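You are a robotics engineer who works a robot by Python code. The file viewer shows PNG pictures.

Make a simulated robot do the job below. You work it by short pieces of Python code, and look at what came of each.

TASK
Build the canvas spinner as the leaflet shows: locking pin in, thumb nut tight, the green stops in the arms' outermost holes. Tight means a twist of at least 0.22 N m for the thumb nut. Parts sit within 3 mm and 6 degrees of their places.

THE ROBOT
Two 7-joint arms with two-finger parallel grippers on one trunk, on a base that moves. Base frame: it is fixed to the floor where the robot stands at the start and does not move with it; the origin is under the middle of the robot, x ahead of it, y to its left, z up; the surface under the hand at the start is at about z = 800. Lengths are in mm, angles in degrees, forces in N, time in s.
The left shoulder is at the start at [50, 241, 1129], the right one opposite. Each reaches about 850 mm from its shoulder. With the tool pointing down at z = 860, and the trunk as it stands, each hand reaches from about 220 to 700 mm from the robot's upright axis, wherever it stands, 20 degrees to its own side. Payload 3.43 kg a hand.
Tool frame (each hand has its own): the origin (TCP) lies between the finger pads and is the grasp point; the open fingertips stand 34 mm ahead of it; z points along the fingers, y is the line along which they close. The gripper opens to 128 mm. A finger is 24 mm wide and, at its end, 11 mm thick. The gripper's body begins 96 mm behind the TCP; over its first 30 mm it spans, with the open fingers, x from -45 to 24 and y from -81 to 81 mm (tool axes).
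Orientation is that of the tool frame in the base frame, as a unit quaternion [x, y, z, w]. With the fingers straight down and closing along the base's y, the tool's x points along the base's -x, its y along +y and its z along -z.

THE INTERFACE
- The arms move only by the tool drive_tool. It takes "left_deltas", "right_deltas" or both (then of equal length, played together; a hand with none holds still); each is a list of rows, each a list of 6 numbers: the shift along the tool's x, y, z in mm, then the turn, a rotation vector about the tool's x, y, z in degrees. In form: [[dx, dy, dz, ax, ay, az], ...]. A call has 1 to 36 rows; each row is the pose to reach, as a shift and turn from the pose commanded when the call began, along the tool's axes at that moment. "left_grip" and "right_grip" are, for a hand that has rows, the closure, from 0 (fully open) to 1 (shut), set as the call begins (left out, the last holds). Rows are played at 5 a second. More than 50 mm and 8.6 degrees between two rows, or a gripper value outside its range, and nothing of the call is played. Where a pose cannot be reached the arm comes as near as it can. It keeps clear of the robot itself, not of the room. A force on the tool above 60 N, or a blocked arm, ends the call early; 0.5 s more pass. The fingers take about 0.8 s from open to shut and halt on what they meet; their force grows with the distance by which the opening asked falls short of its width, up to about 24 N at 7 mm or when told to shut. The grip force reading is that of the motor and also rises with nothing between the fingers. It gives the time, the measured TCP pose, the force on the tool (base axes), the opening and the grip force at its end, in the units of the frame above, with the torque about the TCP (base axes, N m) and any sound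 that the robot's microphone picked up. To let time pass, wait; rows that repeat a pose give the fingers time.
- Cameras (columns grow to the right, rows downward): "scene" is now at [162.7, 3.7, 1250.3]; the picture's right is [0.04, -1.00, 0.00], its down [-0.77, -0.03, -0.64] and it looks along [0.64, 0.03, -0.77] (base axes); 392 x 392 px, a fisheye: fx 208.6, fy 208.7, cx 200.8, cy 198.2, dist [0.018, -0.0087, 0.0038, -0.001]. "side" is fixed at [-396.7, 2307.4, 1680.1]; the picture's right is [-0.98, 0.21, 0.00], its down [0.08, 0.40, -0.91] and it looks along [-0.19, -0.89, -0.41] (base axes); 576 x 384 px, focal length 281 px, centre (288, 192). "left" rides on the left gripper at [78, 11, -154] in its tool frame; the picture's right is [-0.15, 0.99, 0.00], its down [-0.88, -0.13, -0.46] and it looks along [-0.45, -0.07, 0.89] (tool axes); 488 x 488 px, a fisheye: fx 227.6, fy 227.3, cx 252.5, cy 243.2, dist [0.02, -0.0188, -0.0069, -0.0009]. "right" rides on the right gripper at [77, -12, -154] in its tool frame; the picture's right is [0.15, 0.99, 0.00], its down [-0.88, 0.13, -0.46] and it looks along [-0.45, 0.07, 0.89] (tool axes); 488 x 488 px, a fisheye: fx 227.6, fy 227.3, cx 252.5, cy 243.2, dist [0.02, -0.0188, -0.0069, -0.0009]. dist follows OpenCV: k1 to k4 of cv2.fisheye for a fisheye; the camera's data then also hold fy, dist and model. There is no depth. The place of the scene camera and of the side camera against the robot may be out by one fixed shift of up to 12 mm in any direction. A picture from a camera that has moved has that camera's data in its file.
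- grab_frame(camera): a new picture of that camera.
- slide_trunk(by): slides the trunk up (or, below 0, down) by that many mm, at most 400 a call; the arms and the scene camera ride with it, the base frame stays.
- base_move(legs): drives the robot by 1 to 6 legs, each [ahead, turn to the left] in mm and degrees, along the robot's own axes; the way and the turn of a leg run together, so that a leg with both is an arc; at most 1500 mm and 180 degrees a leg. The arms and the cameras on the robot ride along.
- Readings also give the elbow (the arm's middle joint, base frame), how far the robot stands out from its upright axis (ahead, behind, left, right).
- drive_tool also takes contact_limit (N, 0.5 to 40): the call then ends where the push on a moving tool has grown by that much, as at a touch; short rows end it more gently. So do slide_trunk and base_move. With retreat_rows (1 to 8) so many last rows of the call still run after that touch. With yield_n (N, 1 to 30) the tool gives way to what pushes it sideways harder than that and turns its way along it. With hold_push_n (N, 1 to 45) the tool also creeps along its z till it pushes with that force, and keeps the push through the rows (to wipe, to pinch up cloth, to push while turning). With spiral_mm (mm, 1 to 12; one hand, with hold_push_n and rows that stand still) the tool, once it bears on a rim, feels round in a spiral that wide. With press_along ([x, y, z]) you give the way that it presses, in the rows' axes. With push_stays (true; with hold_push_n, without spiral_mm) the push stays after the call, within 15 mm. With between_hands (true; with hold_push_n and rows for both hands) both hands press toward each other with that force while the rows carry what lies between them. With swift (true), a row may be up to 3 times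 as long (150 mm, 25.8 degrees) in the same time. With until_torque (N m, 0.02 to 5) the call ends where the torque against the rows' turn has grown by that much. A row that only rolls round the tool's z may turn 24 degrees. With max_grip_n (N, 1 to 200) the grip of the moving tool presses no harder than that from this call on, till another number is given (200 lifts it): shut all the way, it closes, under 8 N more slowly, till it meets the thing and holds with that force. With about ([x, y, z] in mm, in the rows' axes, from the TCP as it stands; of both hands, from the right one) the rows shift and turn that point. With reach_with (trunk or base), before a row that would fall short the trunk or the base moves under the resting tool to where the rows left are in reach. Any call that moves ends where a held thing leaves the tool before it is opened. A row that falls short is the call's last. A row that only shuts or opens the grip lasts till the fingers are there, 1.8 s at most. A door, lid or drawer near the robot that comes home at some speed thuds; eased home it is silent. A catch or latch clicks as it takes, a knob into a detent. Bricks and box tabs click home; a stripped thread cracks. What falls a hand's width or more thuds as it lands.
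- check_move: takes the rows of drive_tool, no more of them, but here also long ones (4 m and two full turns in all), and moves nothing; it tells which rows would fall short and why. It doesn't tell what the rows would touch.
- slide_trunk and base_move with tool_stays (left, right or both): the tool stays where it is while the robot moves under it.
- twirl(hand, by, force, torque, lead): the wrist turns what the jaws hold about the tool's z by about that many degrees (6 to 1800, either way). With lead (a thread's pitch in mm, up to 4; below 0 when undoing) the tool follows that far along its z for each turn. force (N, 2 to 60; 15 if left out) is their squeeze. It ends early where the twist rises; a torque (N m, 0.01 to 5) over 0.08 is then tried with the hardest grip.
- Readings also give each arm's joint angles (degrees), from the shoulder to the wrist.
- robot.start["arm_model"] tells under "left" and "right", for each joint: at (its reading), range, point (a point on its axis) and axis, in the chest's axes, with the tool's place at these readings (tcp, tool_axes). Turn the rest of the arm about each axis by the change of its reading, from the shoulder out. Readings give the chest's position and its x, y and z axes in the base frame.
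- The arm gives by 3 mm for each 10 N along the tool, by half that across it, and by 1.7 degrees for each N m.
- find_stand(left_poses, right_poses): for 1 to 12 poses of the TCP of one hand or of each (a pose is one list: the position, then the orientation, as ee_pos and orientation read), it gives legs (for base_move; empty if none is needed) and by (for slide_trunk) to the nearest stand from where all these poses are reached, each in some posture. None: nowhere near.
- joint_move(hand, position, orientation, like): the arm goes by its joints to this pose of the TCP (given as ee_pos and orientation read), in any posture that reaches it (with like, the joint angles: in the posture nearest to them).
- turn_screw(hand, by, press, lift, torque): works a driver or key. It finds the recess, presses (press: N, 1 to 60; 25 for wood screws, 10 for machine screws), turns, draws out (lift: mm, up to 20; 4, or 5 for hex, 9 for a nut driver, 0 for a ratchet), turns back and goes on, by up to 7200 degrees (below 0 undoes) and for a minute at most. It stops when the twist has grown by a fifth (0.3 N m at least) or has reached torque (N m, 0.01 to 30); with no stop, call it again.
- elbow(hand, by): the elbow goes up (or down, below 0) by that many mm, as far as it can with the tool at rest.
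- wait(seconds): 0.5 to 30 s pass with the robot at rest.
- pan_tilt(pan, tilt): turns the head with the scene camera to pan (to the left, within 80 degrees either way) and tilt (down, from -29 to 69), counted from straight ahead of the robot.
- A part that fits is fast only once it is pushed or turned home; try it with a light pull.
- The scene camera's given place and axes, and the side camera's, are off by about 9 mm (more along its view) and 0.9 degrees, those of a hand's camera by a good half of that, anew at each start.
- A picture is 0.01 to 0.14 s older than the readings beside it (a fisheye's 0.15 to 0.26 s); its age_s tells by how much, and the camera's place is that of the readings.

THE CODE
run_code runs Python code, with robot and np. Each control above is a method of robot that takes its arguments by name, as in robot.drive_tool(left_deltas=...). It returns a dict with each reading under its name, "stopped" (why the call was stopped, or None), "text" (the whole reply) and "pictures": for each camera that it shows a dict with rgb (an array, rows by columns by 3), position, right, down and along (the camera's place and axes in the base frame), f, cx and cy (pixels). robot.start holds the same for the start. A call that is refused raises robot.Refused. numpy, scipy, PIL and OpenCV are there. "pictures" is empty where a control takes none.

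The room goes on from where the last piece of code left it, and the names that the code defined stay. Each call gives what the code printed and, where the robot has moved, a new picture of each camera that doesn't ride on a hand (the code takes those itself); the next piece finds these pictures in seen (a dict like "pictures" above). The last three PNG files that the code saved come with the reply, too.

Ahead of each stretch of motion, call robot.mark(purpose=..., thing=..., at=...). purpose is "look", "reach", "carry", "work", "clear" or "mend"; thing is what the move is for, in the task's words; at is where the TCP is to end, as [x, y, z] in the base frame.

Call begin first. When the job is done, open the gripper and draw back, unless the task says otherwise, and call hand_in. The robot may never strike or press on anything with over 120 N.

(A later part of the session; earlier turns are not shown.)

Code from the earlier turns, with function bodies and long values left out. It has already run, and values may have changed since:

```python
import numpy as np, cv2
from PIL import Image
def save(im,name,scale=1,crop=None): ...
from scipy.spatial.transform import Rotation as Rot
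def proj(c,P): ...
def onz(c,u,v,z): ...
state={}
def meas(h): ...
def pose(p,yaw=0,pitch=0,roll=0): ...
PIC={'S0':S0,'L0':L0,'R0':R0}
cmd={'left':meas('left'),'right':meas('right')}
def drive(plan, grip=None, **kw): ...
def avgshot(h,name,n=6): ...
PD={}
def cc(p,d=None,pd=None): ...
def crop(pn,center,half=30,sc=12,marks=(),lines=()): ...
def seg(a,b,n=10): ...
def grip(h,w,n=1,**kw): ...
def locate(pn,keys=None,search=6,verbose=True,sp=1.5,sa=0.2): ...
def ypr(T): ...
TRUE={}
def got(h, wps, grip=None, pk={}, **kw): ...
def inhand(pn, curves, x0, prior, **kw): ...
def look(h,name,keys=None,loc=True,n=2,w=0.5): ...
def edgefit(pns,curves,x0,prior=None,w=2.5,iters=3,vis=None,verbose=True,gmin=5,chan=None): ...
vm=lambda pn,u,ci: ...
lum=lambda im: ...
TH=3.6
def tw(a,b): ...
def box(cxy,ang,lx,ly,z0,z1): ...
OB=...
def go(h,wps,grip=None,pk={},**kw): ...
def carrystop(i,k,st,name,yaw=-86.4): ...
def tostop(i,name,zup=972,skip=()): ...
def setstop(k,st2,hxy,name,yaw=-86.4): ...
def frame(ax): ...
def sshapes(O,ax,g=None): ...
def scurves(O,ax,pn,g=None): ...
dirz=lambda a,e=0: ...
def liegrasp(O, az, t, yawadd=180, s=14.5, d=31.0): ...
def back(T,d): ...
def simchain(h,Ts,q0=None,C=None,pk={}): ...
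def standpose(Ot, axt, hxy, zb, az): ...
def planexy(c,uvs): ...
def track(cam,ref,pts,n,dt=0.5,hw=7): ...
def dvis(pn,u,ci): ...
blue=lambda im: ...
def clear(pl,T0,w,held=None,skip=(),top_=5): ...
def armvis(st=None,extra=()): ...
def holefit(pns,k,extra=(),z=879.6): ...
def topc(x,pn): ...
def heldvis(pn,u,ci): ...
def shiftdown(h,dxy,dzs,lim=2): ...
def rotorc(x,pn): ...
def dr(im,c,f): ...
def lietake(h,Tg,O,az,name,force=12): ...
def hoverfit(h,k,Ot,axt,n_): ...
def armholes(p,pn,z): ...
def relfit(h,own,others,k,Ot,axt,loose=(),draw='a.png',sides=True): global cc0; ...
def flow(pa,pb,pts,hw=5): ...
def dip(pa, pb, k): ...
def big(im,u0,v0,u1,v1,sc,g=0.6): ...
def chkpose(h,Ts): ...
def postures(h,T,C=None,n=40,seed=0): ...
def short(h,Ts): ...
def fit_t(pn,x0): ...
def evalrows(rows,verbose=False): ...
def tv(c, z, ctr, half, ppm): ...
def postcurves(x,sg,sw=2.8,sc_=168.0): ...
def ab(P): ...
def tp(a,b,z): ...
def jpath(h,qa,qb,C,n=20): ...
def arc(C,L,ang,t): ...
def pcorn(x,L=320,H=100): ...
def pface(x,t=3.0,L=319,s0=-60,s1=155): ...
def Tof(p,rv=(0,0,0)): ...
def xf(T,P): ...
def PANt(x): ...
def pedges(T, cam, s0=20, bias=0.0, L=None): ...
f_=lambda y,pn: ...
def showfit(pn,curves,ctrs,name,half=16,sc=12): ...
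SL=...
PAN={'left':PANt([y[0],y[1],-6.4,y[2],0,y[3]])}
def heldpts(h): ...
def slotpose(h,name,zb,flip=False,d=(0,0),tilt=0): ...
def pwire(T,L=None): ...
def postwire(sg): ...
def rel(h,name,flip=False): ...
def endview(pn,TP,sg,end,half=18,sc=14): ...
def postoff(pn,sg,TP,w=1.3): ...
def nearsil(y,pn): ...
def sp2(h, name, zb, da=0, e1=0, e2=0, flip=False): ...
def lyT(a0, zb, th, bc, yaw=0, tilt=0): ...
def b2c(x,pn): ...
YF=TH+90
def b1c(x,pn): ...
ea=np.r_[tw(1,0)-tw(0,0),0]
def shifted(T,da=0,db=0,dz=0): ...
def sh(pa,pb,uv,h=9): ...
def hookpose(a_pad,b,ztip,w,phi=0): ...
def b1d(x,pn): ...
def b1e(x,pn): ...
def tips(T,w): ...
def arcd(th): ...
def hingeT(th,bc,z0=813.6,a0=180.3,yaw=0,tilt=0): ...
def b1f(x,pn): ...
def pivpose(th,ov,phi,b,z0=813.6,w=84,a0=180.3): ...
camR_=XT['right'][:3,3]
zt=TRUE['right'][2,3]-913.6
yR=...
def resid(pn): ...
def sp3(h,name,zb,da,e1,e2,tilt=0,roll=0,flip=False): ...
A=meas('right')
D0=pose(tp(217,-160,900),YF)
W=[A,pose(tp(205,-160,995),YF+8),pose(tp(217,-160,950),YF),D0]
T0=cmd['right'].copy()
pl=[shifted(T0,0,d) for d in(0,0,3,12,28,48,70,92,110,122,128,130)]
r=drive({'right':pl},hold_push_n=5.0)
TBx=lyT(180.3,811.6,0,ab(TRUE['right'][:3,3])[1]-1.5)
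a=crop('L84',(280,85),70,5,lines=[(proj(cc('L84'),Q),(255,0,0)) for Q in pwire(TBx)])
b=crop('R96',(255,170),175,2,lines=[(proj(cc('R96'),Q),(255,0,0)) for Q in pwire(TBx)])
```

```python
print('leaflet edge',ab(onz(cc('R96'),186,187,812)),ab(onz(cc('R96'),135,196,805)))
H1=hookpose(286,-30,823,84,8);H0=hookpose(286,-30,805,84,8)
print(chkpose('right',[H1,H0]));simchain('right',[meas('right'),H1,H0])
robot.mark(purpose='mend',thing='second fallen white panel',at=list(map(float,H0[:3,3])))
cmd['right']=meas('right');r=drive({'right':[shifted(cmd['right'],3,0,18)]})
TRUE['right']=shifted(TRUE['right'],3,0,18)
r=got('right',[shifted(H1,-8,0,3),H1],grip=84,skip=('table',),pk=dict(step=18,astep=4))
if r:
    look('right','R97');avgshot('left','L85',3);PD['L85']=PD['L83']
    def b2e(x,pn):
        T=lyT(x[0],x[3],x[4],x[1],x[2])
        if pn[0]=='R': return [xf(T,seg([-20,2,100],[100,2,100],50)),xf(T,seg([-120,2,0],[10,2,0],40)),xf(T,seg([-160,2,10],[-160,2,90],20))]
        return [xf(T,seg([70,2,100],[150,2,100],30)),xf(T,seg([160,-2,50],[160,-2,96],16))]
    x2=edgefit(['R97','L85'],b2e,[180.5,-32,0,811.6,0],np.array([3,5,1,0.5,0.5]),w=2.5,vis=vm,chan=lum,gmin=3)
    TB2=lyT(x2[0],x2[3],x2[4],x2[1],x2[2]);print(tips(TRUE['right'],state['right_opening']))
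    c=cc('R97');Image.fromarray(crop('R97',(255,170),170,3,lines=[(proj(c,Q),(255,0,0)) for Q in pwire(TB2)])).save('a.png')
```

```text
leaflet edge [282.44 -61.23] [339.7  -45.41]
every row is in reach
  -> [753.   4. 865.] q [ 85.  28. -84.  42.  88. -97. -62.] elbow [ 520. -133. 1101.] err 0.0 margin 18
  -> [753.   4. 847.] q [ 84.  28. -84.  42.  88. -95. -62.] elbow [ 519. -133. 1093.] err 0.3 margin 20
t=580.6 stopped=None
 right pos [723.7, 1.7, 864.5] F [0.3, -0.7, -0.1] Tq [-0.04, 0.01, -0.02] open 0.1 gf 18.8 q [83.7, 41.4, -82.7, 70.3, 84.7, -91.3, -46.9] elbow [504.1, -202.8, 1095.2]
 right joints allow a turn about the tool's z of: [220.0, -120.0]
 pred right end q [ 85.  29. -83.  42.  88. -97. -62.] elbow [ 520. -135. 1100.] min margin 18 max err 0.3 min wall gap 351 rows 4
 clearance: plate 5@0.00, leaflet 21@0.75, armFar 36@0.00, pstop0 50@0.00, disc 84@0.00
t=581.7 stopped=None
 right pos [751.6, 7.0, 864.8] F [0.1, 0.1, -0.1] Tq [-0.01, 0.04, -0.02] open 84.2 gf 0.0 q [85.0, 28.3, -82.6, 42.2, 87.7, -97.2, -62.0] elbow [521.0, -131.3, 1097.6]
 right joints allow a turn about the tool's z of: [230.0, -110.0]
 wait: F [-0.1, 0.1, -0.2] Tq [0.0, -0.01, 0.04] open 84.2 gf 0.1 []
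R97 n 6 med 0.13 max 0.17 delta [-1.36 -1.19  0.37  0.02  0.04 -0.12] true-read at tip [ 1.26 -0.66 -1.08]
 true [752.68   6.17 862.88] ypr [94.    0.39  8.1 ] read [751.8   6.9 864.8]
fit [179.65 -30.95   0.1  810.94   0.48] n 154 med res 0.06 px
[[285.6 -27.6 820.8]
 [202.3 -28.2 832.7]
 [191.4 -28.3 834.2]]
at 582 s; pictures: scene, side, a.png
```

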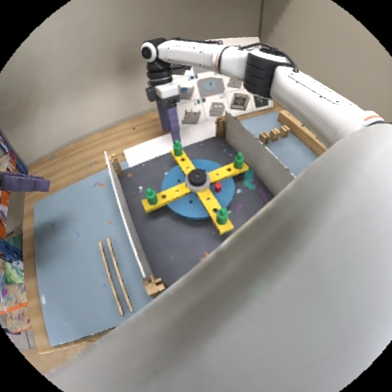

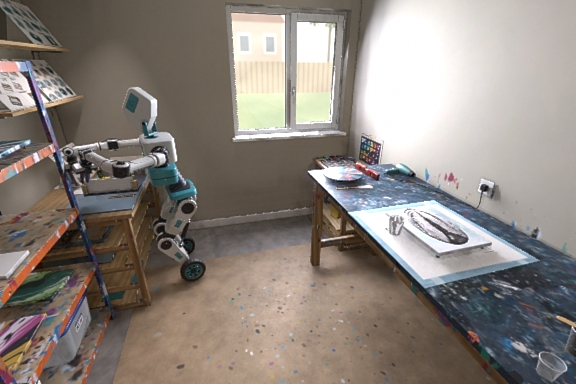

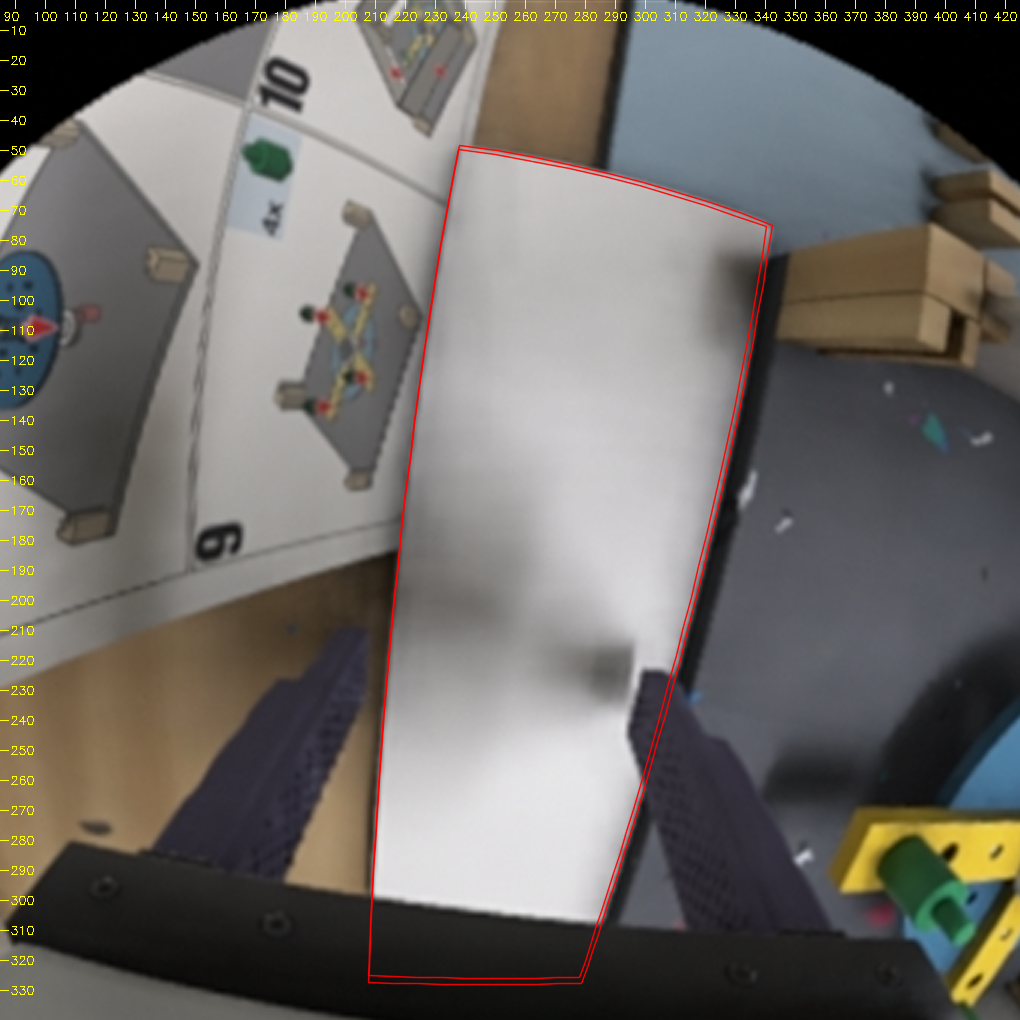

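```python
cmd['right']=TRUE['right'].copy();T0=cmd['right'].copy()
pl=[shifted(T0,da,db,dz) for da,db,dz in((0,-0.5,-5),(0,-1,-10),(-0.5,-1.5,-14),(-1.5,-2,-16.3),(-3,-2,-16.5),(-4.5,-2,-16.5),(-6,-2,-16.5),(-7.5,-2,-16.5),(-9,-2,-16.5))]
r=drive({'right':pl},contact_limit=2.5)
look('right','R98');tt=tips(TRUE['right'],state['right_opening']);print(tt)
if r['stopped'] and abs(tt[0,0]-279.4)<2 and tt[0,2]<807:
    cmd['right']=meas('right');T0=cmd['right'].copy()
    pl=[shifted(T0,arcd(t)[0],0,arcd(t)[1]) for t in(0,0,0,1.5,4,7.5,12,17,22,27,31,34,35)]
    pa=[float(v) for v in T0[:3,:3].T@(-ea)];print(chkpose('right',pl))
    r=drive({'right':pl},hold_push_n=3.5,press_along=pa)
    look('right','R99');print(tips(TRUE['right'],state['right_opening']))
    avgshot('left','L86',3);PD['L86']=PD['L83']
    def b2f(x,pn):
        T=hingeT(x[0],x[1],z0=809.6,a0=x[2],yaw=x[3],tilt=x[4])
        if pn[0]=='R': return [xf(T,seg([-150,-2,100],[130,-2,100],70)),xf(T,seg([-120,2,0],[120,2,0],50)),xf(T,seg([-160,2,30],[-160,2,90],20))]
        return [xf(T,seg([70,2,100],[155,2,100],30)),xf(T,seg([160,-2,50],[160,-2,96],16))]
    x3=edgefit(['R99','L86'],b2f,[34,-31,180.3,0,0],np.array([5,3,1,0.5,0.5]),w=2.5,vis=vm,chan=lum,gmin=3)
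    TB2=hingeT(x3[0],x3[1],z0=809.6,a0=x3[2],yaw=x3[3],tilt=x3[4]);Q=xf(TB2,[[0,-2,100]]);print(np.c_[ab(Q),Q[:,2]],'corner in tool',xf(np.linalg.inv(TRUE['right']),Q))
    a=crop('L86',(270,80),60,5,lines=[(proj(cc('L86'),Q),(255,0,0)) for Q in pwire(TB2)])
    b=crop('R99',(240,160),150,2,lines=[(proj(cc('R99'),Q),(255,0,0)) for Q in pwire(TB2)])
    Image.fromarray(np.hstack([a,b])).save('a.png')
else: save(PIC['R98'],'a.png',2)
```

```text
[right off target by 2.0 mm 0.2 deg]
t=584.7 stopped=stopped in row 9 (right hand): the force on the tool changed by as much as was asked; the commanded pose now lies on the row's line, as far along as the tool got
 right pos [745.3, 4.9, 846.1] F [1.6, 0.3, -0.7] Tq [0.02, -0.01, 0.0] open 84.3 gf 0.4 q [82.9, 30.6, -82.2, 46.6, 87.1, -95.5, -60.0] elbow [518.9, -150.4, 1087.4]
 right joints allow a turn about the tool's z of: [230.0, -110.0]
 stopped in row 9 (right hand): the force on the tool changed by as much as was asked; the commanded pose now lies on the row's line, as far along as the tool got
 wait: F [1.4, 0.7, -1.3] Tq [0.01, -0.02, 0.0] open 84.3 gf 0.4 []
R98 n 6 med 0.13 max 0.15 delta [-0.22 -1.09  0.03  0.    0.08 -0.04] true-read at tip [ 0.07 -0.96 -0.54]
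 true [746.17   3.43 845.53] ypr [93.98  0.3   8.07] read [745.3   4.9 846.2]
[[279.  -30.  803.5]
 [195.6 -30.6 815.3]
 [184.7 -30.7 816.9]]
every row is in reach
 [right off target by 1.7 mm 0.0 deg]
t=588.1 stopped=None
 right pos [731.2, 4.0, 903.1] F [1.2, 0.5, 0.0] Tq [0.01, -0.08, 0.01] open 84.0 gf 0.3 q [87.1, 34.1, -79.8, 54.4, 87.9, -101.9, -55.4] elbow [517.6, -163.6, 1108.3]
 right joints allow a turn about the tool's z of: [220.0, -110.0]
 wait: F [0.1, 0.6, -0.5] Tq [-0.01, -0.05, -0.04] open 84.0 gf 0.4 []
R99 n 7 med 0.09 max 0.14 delta [-0.95 -2.07 -1.25  0.08 -0.05  0.02] true-read at tip [ 1.67 -2.39 -0.18]
 true [732.24   2.15 903.08] ypr [93.98  0.33  8.02] read [731.3   3.9 903. ]
[[265.  -30.4 861.1]
 [181.8 -31.  872.8]
 [170.9 -31.1 874.3]]
fit [ 34.26 -30.41 179.82   0.24  -0.12] n 167 med res 0.13 px
[[264.73 -29.94 865.89]] corner in tool [[ -0.46 -41.11  31.78]]
at 589 s; pictures: scene, side, a.png
```

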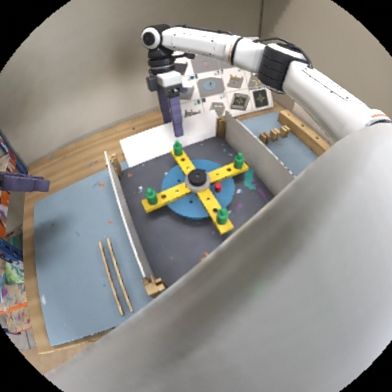

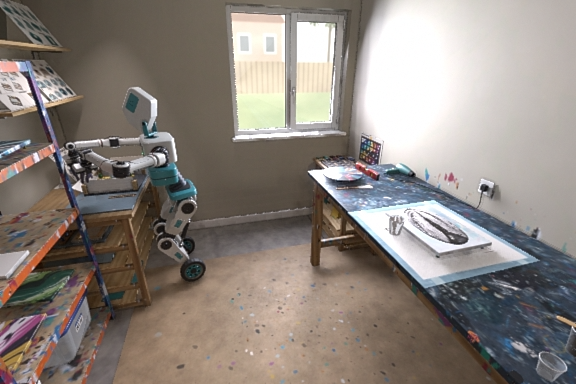

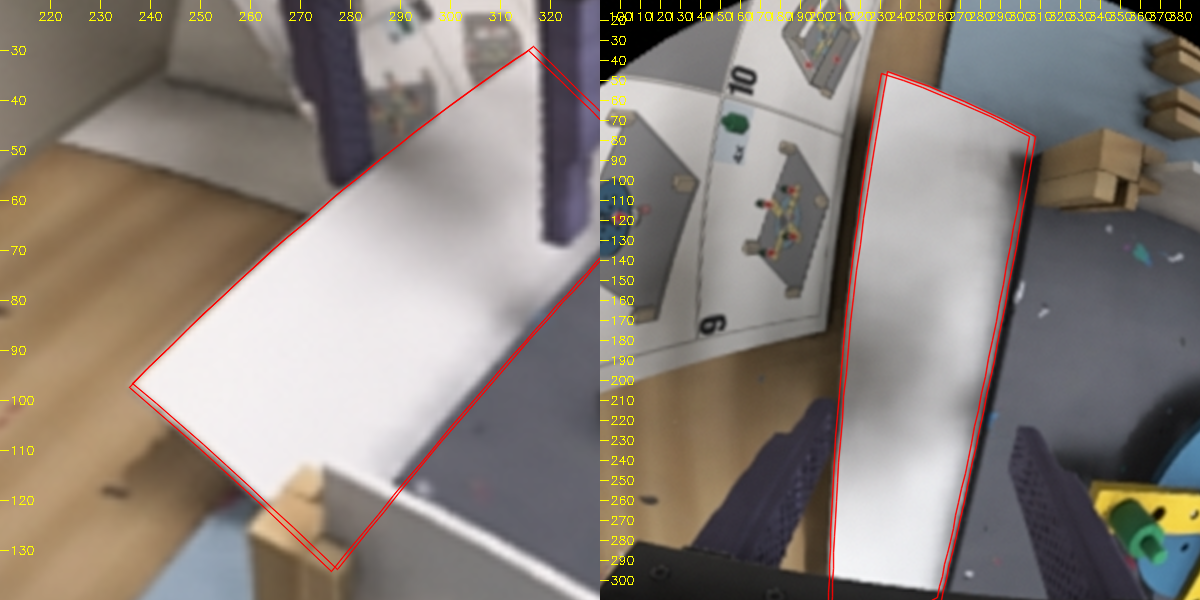

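```python
cmd['right']=TRUE['right'].copy()
pl=[pivpose(t,ov,ph,-30.5,809.6) for t,ov,ph in((36,4.9,8.0),(39.5,5,7.9),(43,5.1,7.6),(47,5.4,7),(51,6.2,6),(55,7.5,4.5),(59,9.0,2.8),(62.5,10.3,1.2),(64.8,11,0.2),(65.3,11,0))]
print(tips(pl[0],84),tips(pl[-1],84),ab(pl[-1][:3,3]));c_=clear(pl,cmd['right'],84,skip=('table',));print(chkpose('right',pl))
r=drive({'right':pl},contact_limit=7)
look('right','R100');print(tips(TRUE['right'],state['right_opening']),ab(TRUE['right'][:3,3]))
save(PIC['R100'],'a.png',2)
```

```text
[[262.9 -30.5 863.5]
 [179.7 -30.5 875.2]
 [168.8 -30.5 876.7]] [[225.7 -30.5 889.5]
 [141.7 -30.5 889.5]
 [130.7 -30.5 889.5]] [183.72 -30.5 ]
 clearance: armFar 11@0.90, pstop0 15@0.90, leaflet 40@0.00, plate 48@0.00, disc 54@0.90
every row is in reach
t=591.4 stopped=None
 right pos [687.4, -0.2, 928.3] F [0.1, 0.8, 0.2] Tq [0.0, -0.02, 0.01] open 84.0 gf 0.0 q [86.8, 46.1, -77.3, 82.3, 86.3, -99.9, -40.0] elbow [496.9, -225.9, 1114.5]
 right joints allow a turn about the tool's z of: [210.0, -130.0]
 wait: F [0.5, -0.4, -0.6] Tq [0.02, 0.01, 0.0] open 84.0 gf 0.1 []
R100 n 9 med 0.19 max 0.57 delta [ 0.36 -1.34 -0.59  0.08  0.07 -0.19] true-read at tip [-0.19 -1.8  -0.2 ]
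 true [687.47  -0.21 926.67] ypr [93.72 -0.04 -0.03] read [687.4  -0.5 928.1]
[[225.6 -30.3 890.2]
 [141.6 -30.5 890.2]
 [130.6 -30.5 890.2]] [183.62 -30.4 ]
at 592 s; pictures: scene, side, a.png
```

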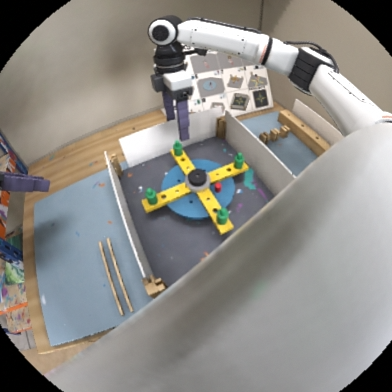

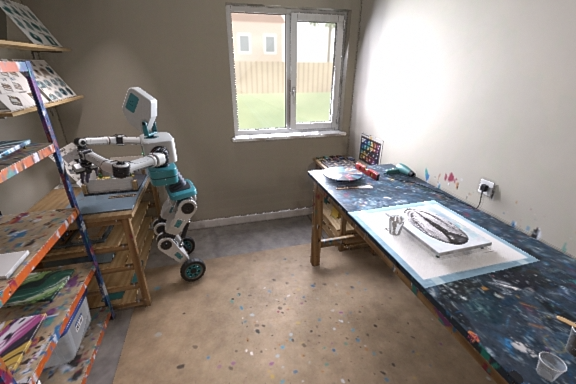

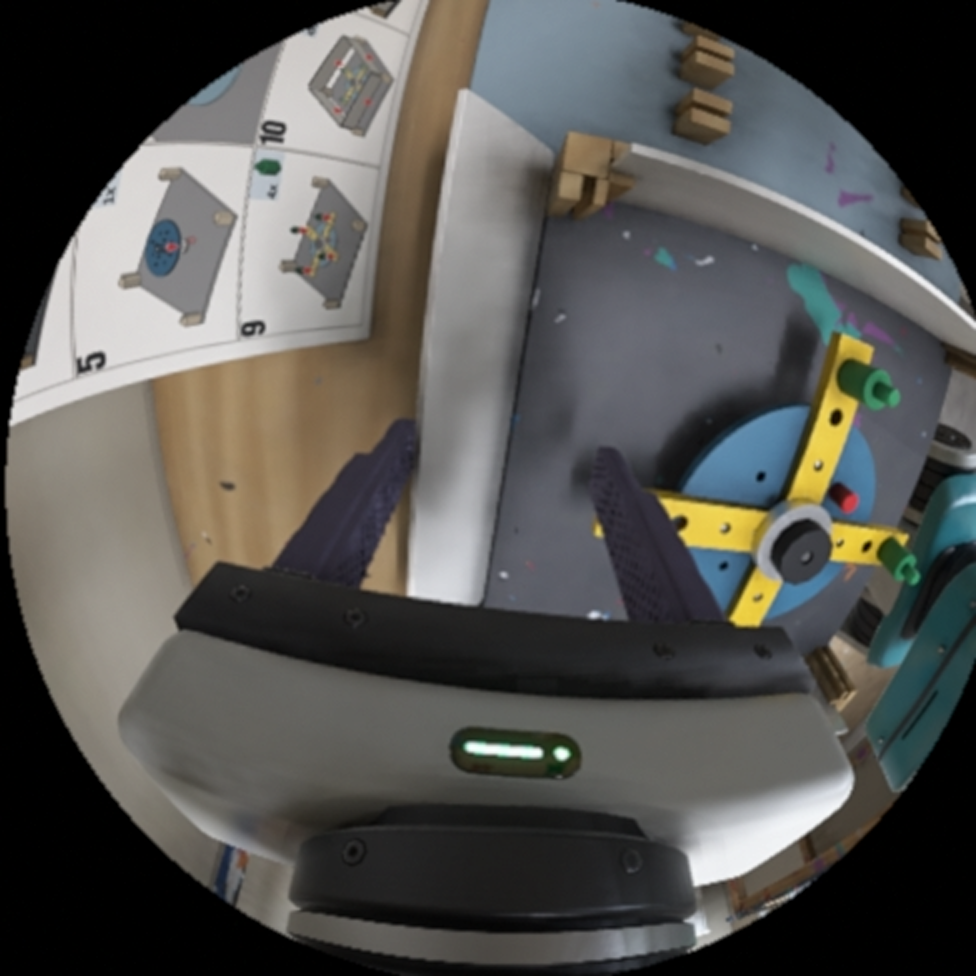

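```python
r=grip('right',11,max_grip_n=7)
GB=pose(tp(184.2,-30.5,903.2),YF)
r=got('right',[GB],skip=('table',),pk=dict(step=14))
r=grip('right',0,max_grip_n=20)
look('right','R101');print(ab(TRUE['right'][:3,3]))
avgshot('left','L87',3);PD['L87']=PD['L83'].copy();locate('L87',search=4);avgshot('scene','S39',6);locate('S39',search=7,sp=3,sa=0.5)
zt=TRUE['right'][2,3]-909.6
yR=inhand('R101',lambda y,pn:pedges(PANt([y[0],y[1],zt,y[2],0,y[3]]),camR_,bias=y[4])[:4],[0,0,0,0,0],np.array([3,1,1,1,0.15]),w=2,chan=lum,gmin=2)
showfit('R101t',pedges(PANt([yR[0],yR[1],zt,yR[2],0,yR[3]]),camR_,bias=yR[4]),[[155,0,-6],[159,0,85],[80,0,-6],[25,0,-6]],'a.png');
PAN['right']=PANt([yR[0],yR[1],zt,yR[2],0,yR[3]]);TP=TRUE['right']@PAN['right']
a=crop('L87',(305,75),50,7,lines=[(proj(cc('L87'),Q),(255,0,0)) for Q in pwire(TP)])
b=crop('S39',(170,135),70,5,lines=[(proj(cc('S39'),Q),(255,0,0)) for Q in pwire(TP)])
Image.fromarray(np.hstack([a,b])).save('b.png')
```

```text
t=597.0 stopped=None
 right pos [687.7, -0.3, 927.8] F [-0.1, 0.4, -0.1] Tq [-0.02, 0.02, 0.03] open 12.5 gf 0.1 q [86.7, 46.1, -77.3, 82.2, 86.2, -99.8, -40.0] elbow [496.9, -225.9, 1114.5]
 right joints allow a turn about the tool's z of: [210.0, -130.0]
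 pred right end q [ 84.  46. -78.  82.  85. -97. -40.] elbow [ 494. -227. 1103.] min margin 16 max err 0.2 min wall gap 318 rows 3
 clearance: armFar 37@0.75, plate 40@0.75, pstop0 45@0.00, disc 85@0.75, leaflet 103@0.75
t=598.2 stopped=None
 right pos [687.1, -0.3, 904.1] F [0.1, -0.5, -0.7] Tq [-0.01, 0.0, 0.01] open 12.4 gf 0.0 q [84.2, 46.3, -77.7, 82.5, 84.9, -97.5, -39.7] elbow [493.3, -226.9, 1101.3]
 right joints allow a turn about the tool's z of: [210.0, -130.0]
t=599.1 stopped=None
 right pos [687.2, -0.2, 904.4] F [0.2, 0.6, -0.3] Tq [0.01, 0.02, 0.01] open 3.6 gf 22.1 q [84.3, 46.3, -77.7, 82.5, 84.9, -97.5, -39.7] elbow [493.3, -226.9, 1101.3]
 right joints allow a turn about the tool's z of: [210.0, -130.0]
 wait: F [0.4, -0.8, -0.1] Tq [-0.04, -0.01, -0.02] open 3.6 gf 22.3 []
R101 n 6 med 0.10 max 0.21 delta [ 0.35 -2.52  0.46  0.1   0.05 -0.  ] true-read at tip [-0.04 -2.43 -1.7 ]
 true [688.1   -0.07 902.6 ] ypr [93.28 -0.12  0.01] read [687.1  -0.2 904.4]
[184.26 -30.3 ]
L87 n 6 med 0.14 max 0.17 delta [ 1.64  0.78  0.51  0.    0.02 -0.07] true-read at tip [-1.7  -0.46 -0.75]
S39 n 9 med 0.12 max 0.30 delta [ 0.45  1.67 -3.02 -0.15 -0.08  0.06] true-read at tip [-3.72  1.92  0.74]
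fit [ 0.09  0.32  0.51  0.02 -0.23] n 123 med res 0.07 px
at 600 s; pictures: scene, side, a.png, b.png
```

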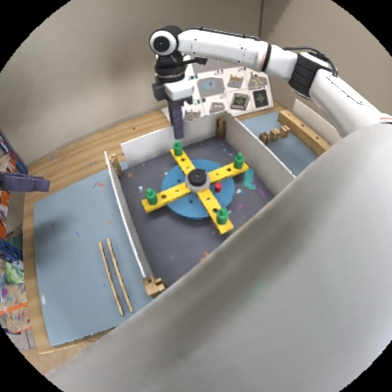

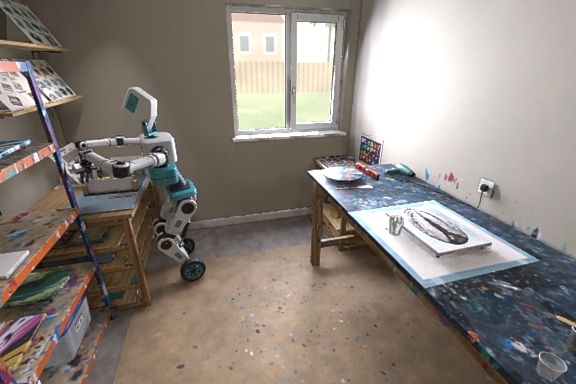

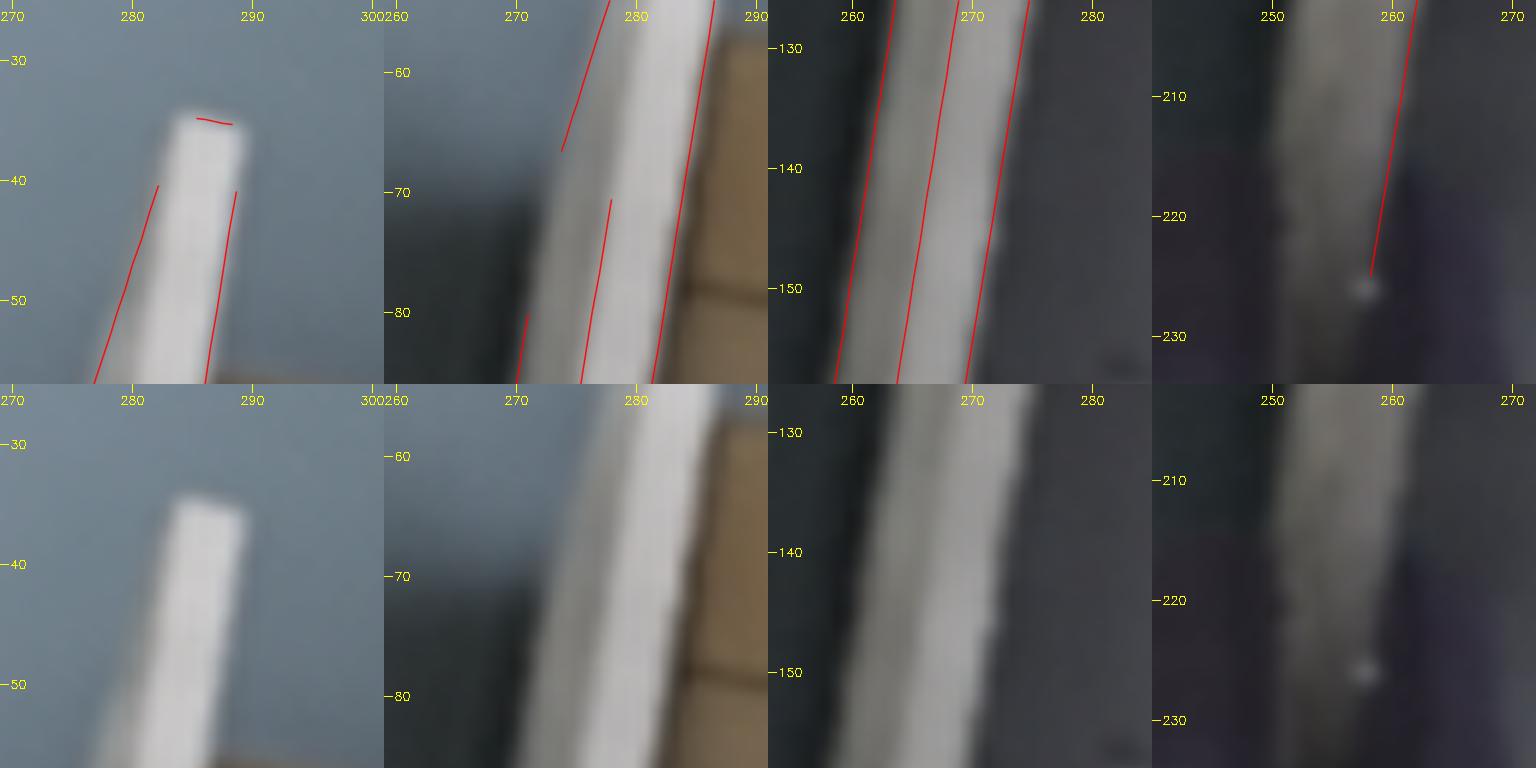

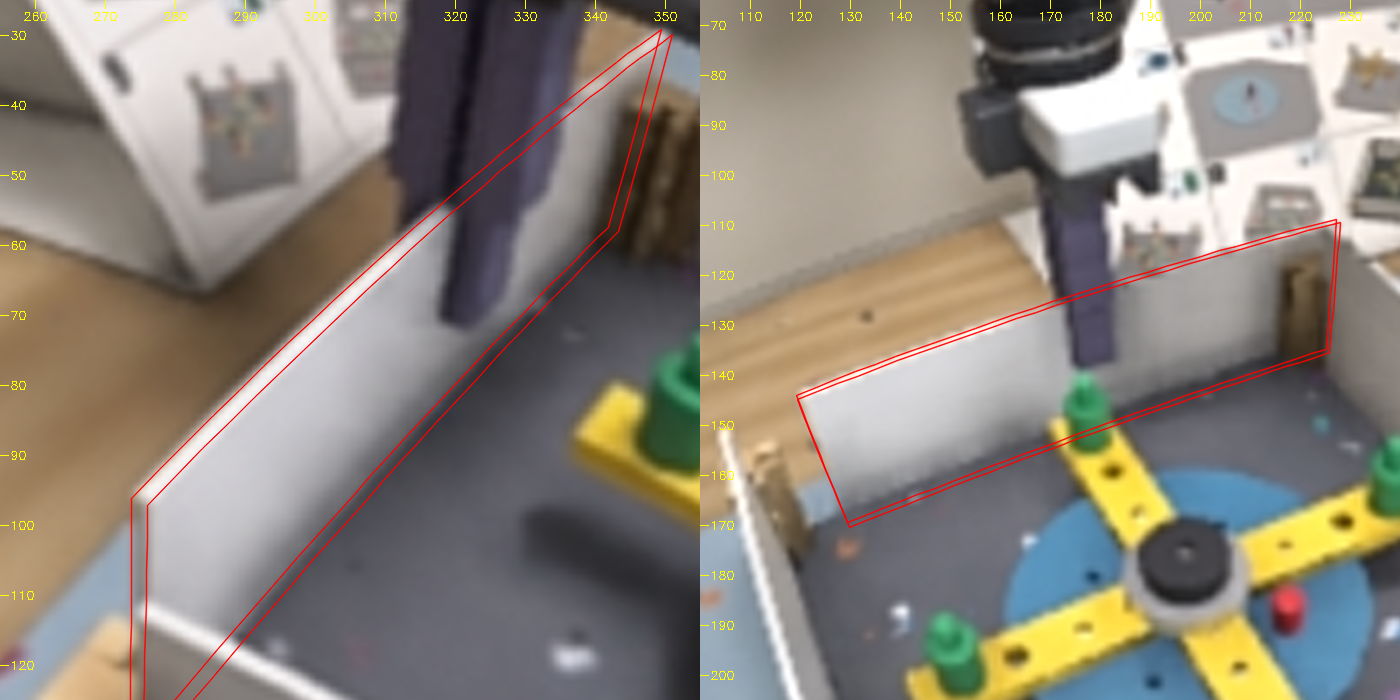

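```python
HS=sp3('right','far',898.5,0,0,0,flip=True);print(HS[:3,3],ypr(HS))
A=shifted(TRUE['right'],4,8,60)
B=shifted(sp3('right','far',910,0,0,0,flip=True),17,0,0)
Cc=shifted(sp3('right','far',905,0,0,0,flip=True),2,0,0)
robot.mark(purpose='carry',thing='second recovered white panel',at=list(map(float,sp3('right','far',827.5,0,0,0,flip=True)[:3,3])))
r=got('right',[A,B,Cc,HS],held=heldpts('right'),skip=('table',),pk=dict(blend=14,step=20),minc=0.3)
if r:
    look('right','R102');rel('right','far',True);TP=TRUE['right']@PAN['right']
    avgshot('left','L88',4);PD['L88']=PD['L83'].copy();locate('L88',search=4);avgshot('scene','S40',6);locate('S40',search=7,sp=3,sa=0.5)
    Image.fromarray(np.hstack([endview('R102',TP,(1,-1),1),endview('L88',TP,(1,1),-1),endview('S40',TP,(1,1),-1)])).save('b.png');save(PIC['R102'],'a.png',2)
    o1=postoff('R102',(1,-1),TP)
    y2=inhand('R102',lambda y,pn:pedges(PANt([y[0],y[1],zt,y[2],0,y[3]]),camR_,bias=y[4])[:4],yR,np.array([3,1,1,1,0.15]),w=1.5,chan=lum,gmin=2)
```

```text
[670.42  29.37 991.5 ] [93.76  0.    0.51]
 pred right end q [  93.   41.  -75.   81.   90. -108.  -36.] elbow [ 504. -203. 1138.] min margin 7 max err 0.1 min wall gap 320 rows 8
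 clearance: post+1-1 1@0.00, plate 2@0.00, post+1+1 4@0.68, slotL 8@0.95, slotR 9@0.95
t=601.5 stopped=None
 right pos [669.2, 32.1, 992.4] F [-1.0, -0.7, -1.4] Tq [0.02, 0.0, -0.01] open 3.6 gf 21.6 q [96.4, 42.0, -79.9, 81.4, 93.1, -104.9, -35.3] elbow [503.4, -208.5, 1152.7]
 right joints allow a turn about the tool's z of: [210.0, -130.0]
 wait: F [0.5, -1.3, -1.1] Tq [0.01, 0.0, 0.01] open 3.6 gf 21.9 []
R102 n 11 med 0.15 max 0.33 delta [-1.24 -1.84 -1.06  0.01 -0.02 -0.13] true-read at tip [ 1.77 -1.83  0.07]
 true [670.44  29.97 992.73] ypr [93.71  0.17  0.43] read [669.3  31.9 992.8]
 in slot frame: +end [159.13   0.07  71.76]  -end [-160.87    0.31   72.7 ]  top [ -0.58   0.05 172.23]
L88 n 6 med 0.14 max 0.22 delta [ 1.64  0.76  0.44  0.04  0.   -0.02] true-read at tip [-1.59 -0.55 -0.65]
S40 n 9 med 0.14 max 0.29 delta [-0.14  1.48 -2.87 -0.18 -0.02  0.  ] true-read at tip [-3.63  1.95  0.54]
 post (1, -1) in R102 seen off by [-1.4   0.15]
fit [ 0.33  0.41  0.67  0.02 -0.35] n 123 med res 0.10 px
at 602 s; pictures: scene, side, b.png, a.png
```

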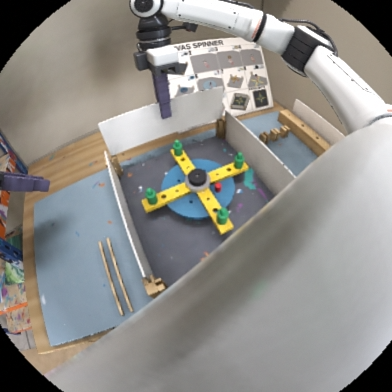

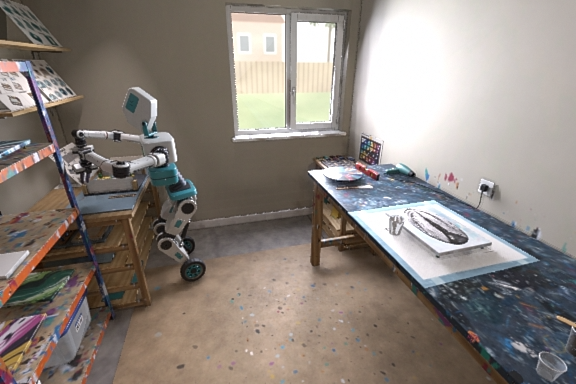

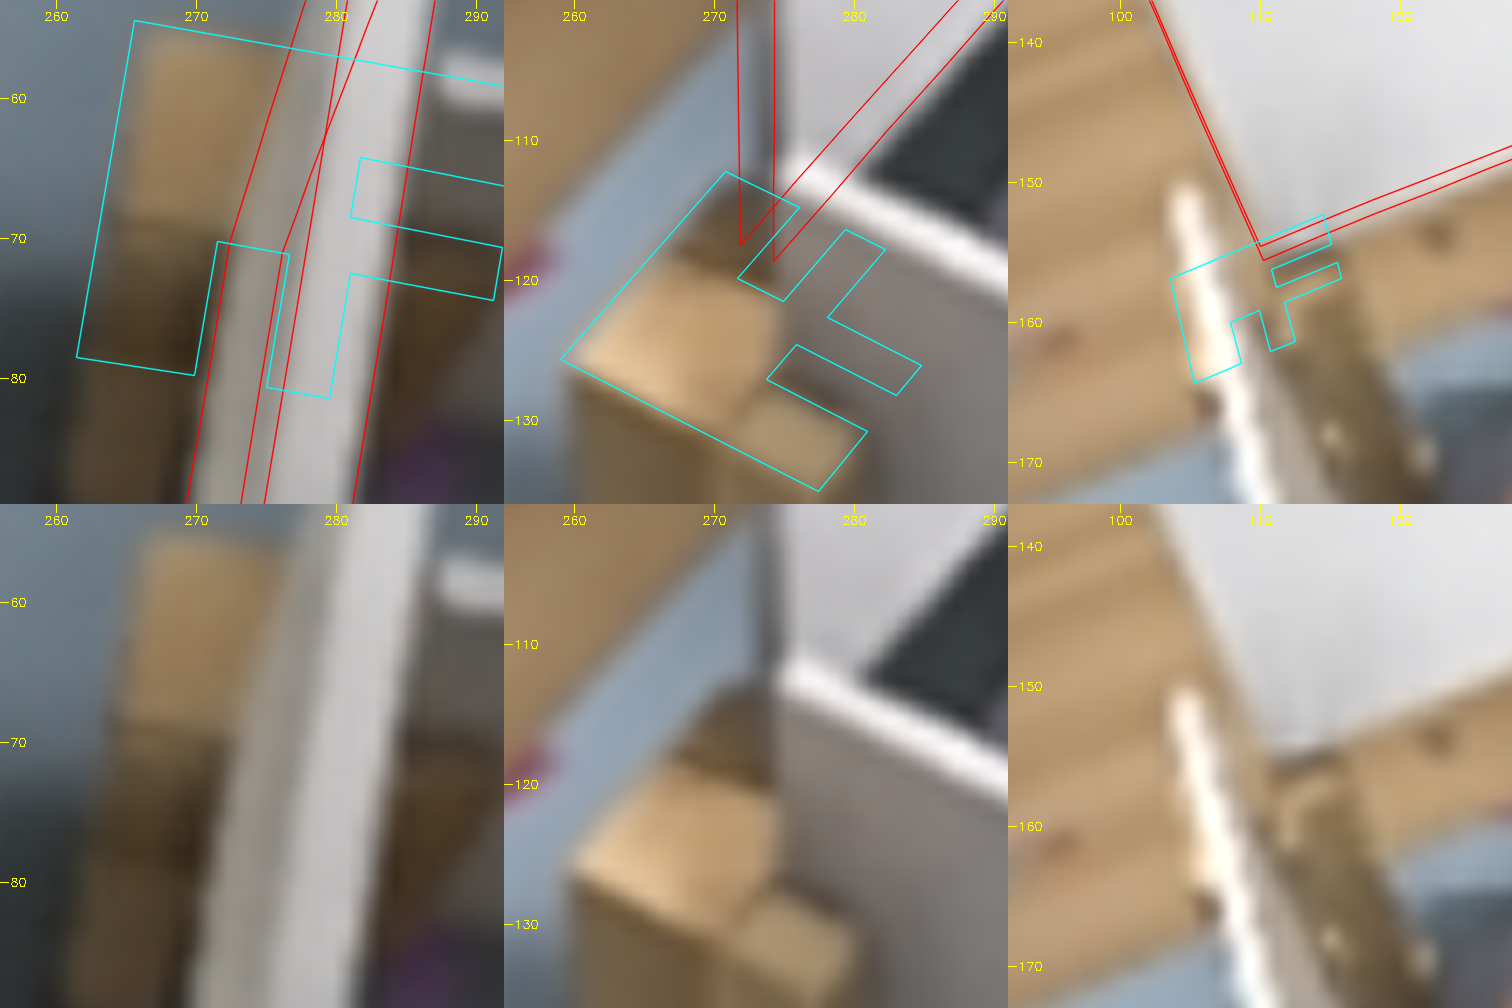

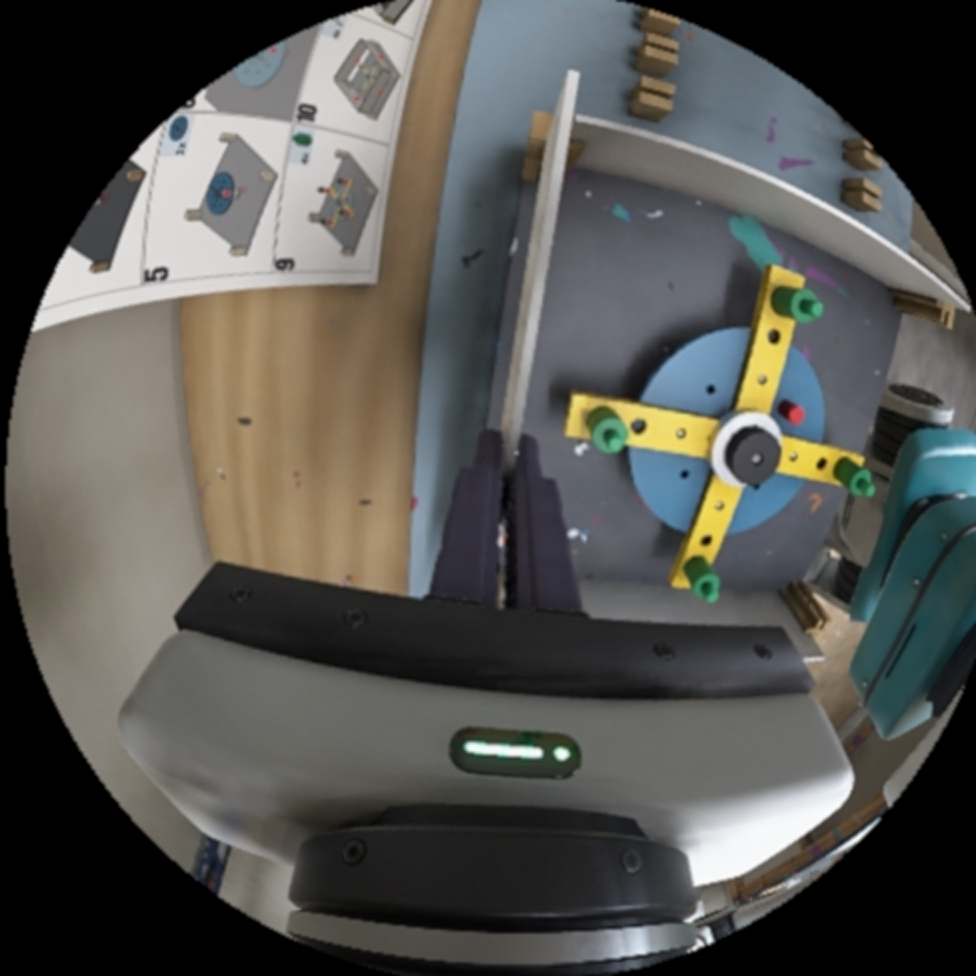

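```python
TPs={(1,-1):SL['right'],(1,1):SL['left']}
far_=Tof([5000,0,0])
for pn in('R81','R88','R89','R90','R87'): postoff(pn,(1,-1),far_)
for pn in('R95','R99','R100','R101'): postoff(pn,(1,-1),SL['right'])
for pn in('L76','L88'): postoff(pn,(1,1),SL['left'])
postoff('L74',(1,1),TRUE['left']@far_ if False else PIC['L74']['T']@PAN['left']);postoff('L75',(1,1),PIC['L75']['T']@PAN['left'])
def lend(y,pn):
    T=TP@Tof([y[0],y[1],0]);return [xf(T,seg([-160,2,14],[-160,2,90],20)),xf(T,seg([-160,-2,14],[-160,-2,90],20))]
print(np.linalg.inv(TP)@np.r_[cc('L88')['position'],1])
yy=edgefit(['L88'],lend,[0,0],np.array([.01,2]),w=1.0,chan=lum)
def send(y,pn):
    T=TP@Tof([y[0],0,0]);return [xf(T,seg([-160,0,10],[-160,0,90],20))]
yy=edgefit(['S40'],send,[0],np.array([2.]),w=1.5,chan=lum)
```

```text
post (1, -1) in R81 seen off by [-0.53  0.11]
 post (1, -1) in R88 seen off by [-0.81  0.01]
 post (1, -1) in R89 seen off by [-0.85  0.02]
 post (1, -1) in R90 seen off by [-0.54 -0.18]
 post (1, -1) in R87 seen off by [-0.85 -0.17]
 post (1, -1) in R95 seen off by [-1.75 -0.09]
 post (1, -1) in R99 seen off by [-1.32  0.51]
 post (1, -1) in R100 seen off by [-0.99  0.15]
 post (1, -1) in R101 seen off by [-0.4   0.06]
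 post (1, 1) in L76 seen off by [-0.44  0.24]
 post (1, 1) in L88 seen off by [-0.63  0.16]
 post (1, 1) in L74 seen off by [-0.56  0.3 ]
 post (1, 1) in L75 seen off by [-0.39  0.  ]
[-340.15 -114.95  265.65    1.  ]
fit [ 0.  -0.7] n 22 med res 0.10 px
fit [1.18] n 19 med res 0.04 px
at 602 s; pictures: none, as the robot has not moved
```

```python
cmd['right']=TRUE['right'].copy()
D=rel('right','far',True);rv=Rot.from_matrix(D[:3,:3]).as_rotvec(degrees=True);print(rv)
pl=[sp3('right','far',z,-0.2,-0.7,-0.25,rv[1],rv[0],True) for z in(898.8,897.5,895.5,893,890,887)]
r=drive({'right':pl},contact_limit=2.0)
look('right','R103');rel('right','far',True);TP=TRUE['right']@PAN['right']
avgshot('left','L89',4);PD['L89']=PD['L83'].copy();locate('L89',search=4);avgshot('scene','S41',6);locate('S41',search=7,sp=3,sa=0.5)
Image.fromarray(np.hstack([endview('R103',TP,(1,-1),1),endview('L89',TP,(1,1),-1),endview('S41',TP,(1,1),-1)])).save('b.png')
y2=inhand('R103',lambda y,pn:pedges(PANt([y[0],y[1],zt,y[2],0,y[3]]),camR_,bias=y[4])[:4],yR,np.array([3,1,1,1,0.15]),w=1.5,chan=lum,gmin=2)
```

```text
in slot frame: +end [159.13   0.07  71.76]  -end [-160.87    0.31   72.7 ]  top [ -0.58   0.05 172.23]
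[ 0.08  0.17 -0.04]
 [right off target by 7.7 mm 0.2 deg]
t=603.6 stopped=stopped in row 5 (right hand): the force on the tool changed by as much as was asked; the commanded pose now lies on the row's line, as far along as the tool got
 right pos [669.3, 29.2, 987.7] F [-0.1, -0.1, 0.5] Tq [-0.01, -0.03, -0.01] open 3.6 gf 22.2 q [95.7, 42.5, -79.9, 82.1, 92.9, -104.4, -35.3] elbow [500.9, -209.1, 1145.4]
 right joints allow a turn about the tool's z of: [200.0, -130.0]
 stopped in row 5 (right hand): the force on the tool changed by as much as was asked; the commanded pose now lies on the row's line, as far along as the tool got
 wait: F [-0.5, 0.4, 0.6] Tq [0.04, 0.01, 0.04] open 3.6 gf 21.7 []
R103 n 11 med 0.18 max 0.35 delta [-0.65 -1.7  -0.25  0.06  0.06 -0.15] true-read at tip [ 0.82 -1.68 -0.65]
 true [669.68  28.64 986.78] ypr [93.75  0.25  0.39] read [669.3  29.2 987.7]
 in slot frame: +end [160.27  -0.62  65.57]  -end [-159.73   -0.58   66.98]  top [  0.71  -0.81 166.28]
L89 n 6 med 0.16 max 0.22 delta [ 1.65  0.83  0.41  0.04  0.   -0.03] true-read at tip [-1.64 -0.49 -0.62]
S41 n 9 med 0.13 max 0.29 delta [-0.11  1.53 -2.91 -0.17 -0.03  0.02] true-read at tip [-3.64  2.02  0.57]
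fit [ 0.29  0.36  0.61  0.04 -0.31] n 124 med res 0.09 px
at 604 s; pictures: scene, side, b.png
```

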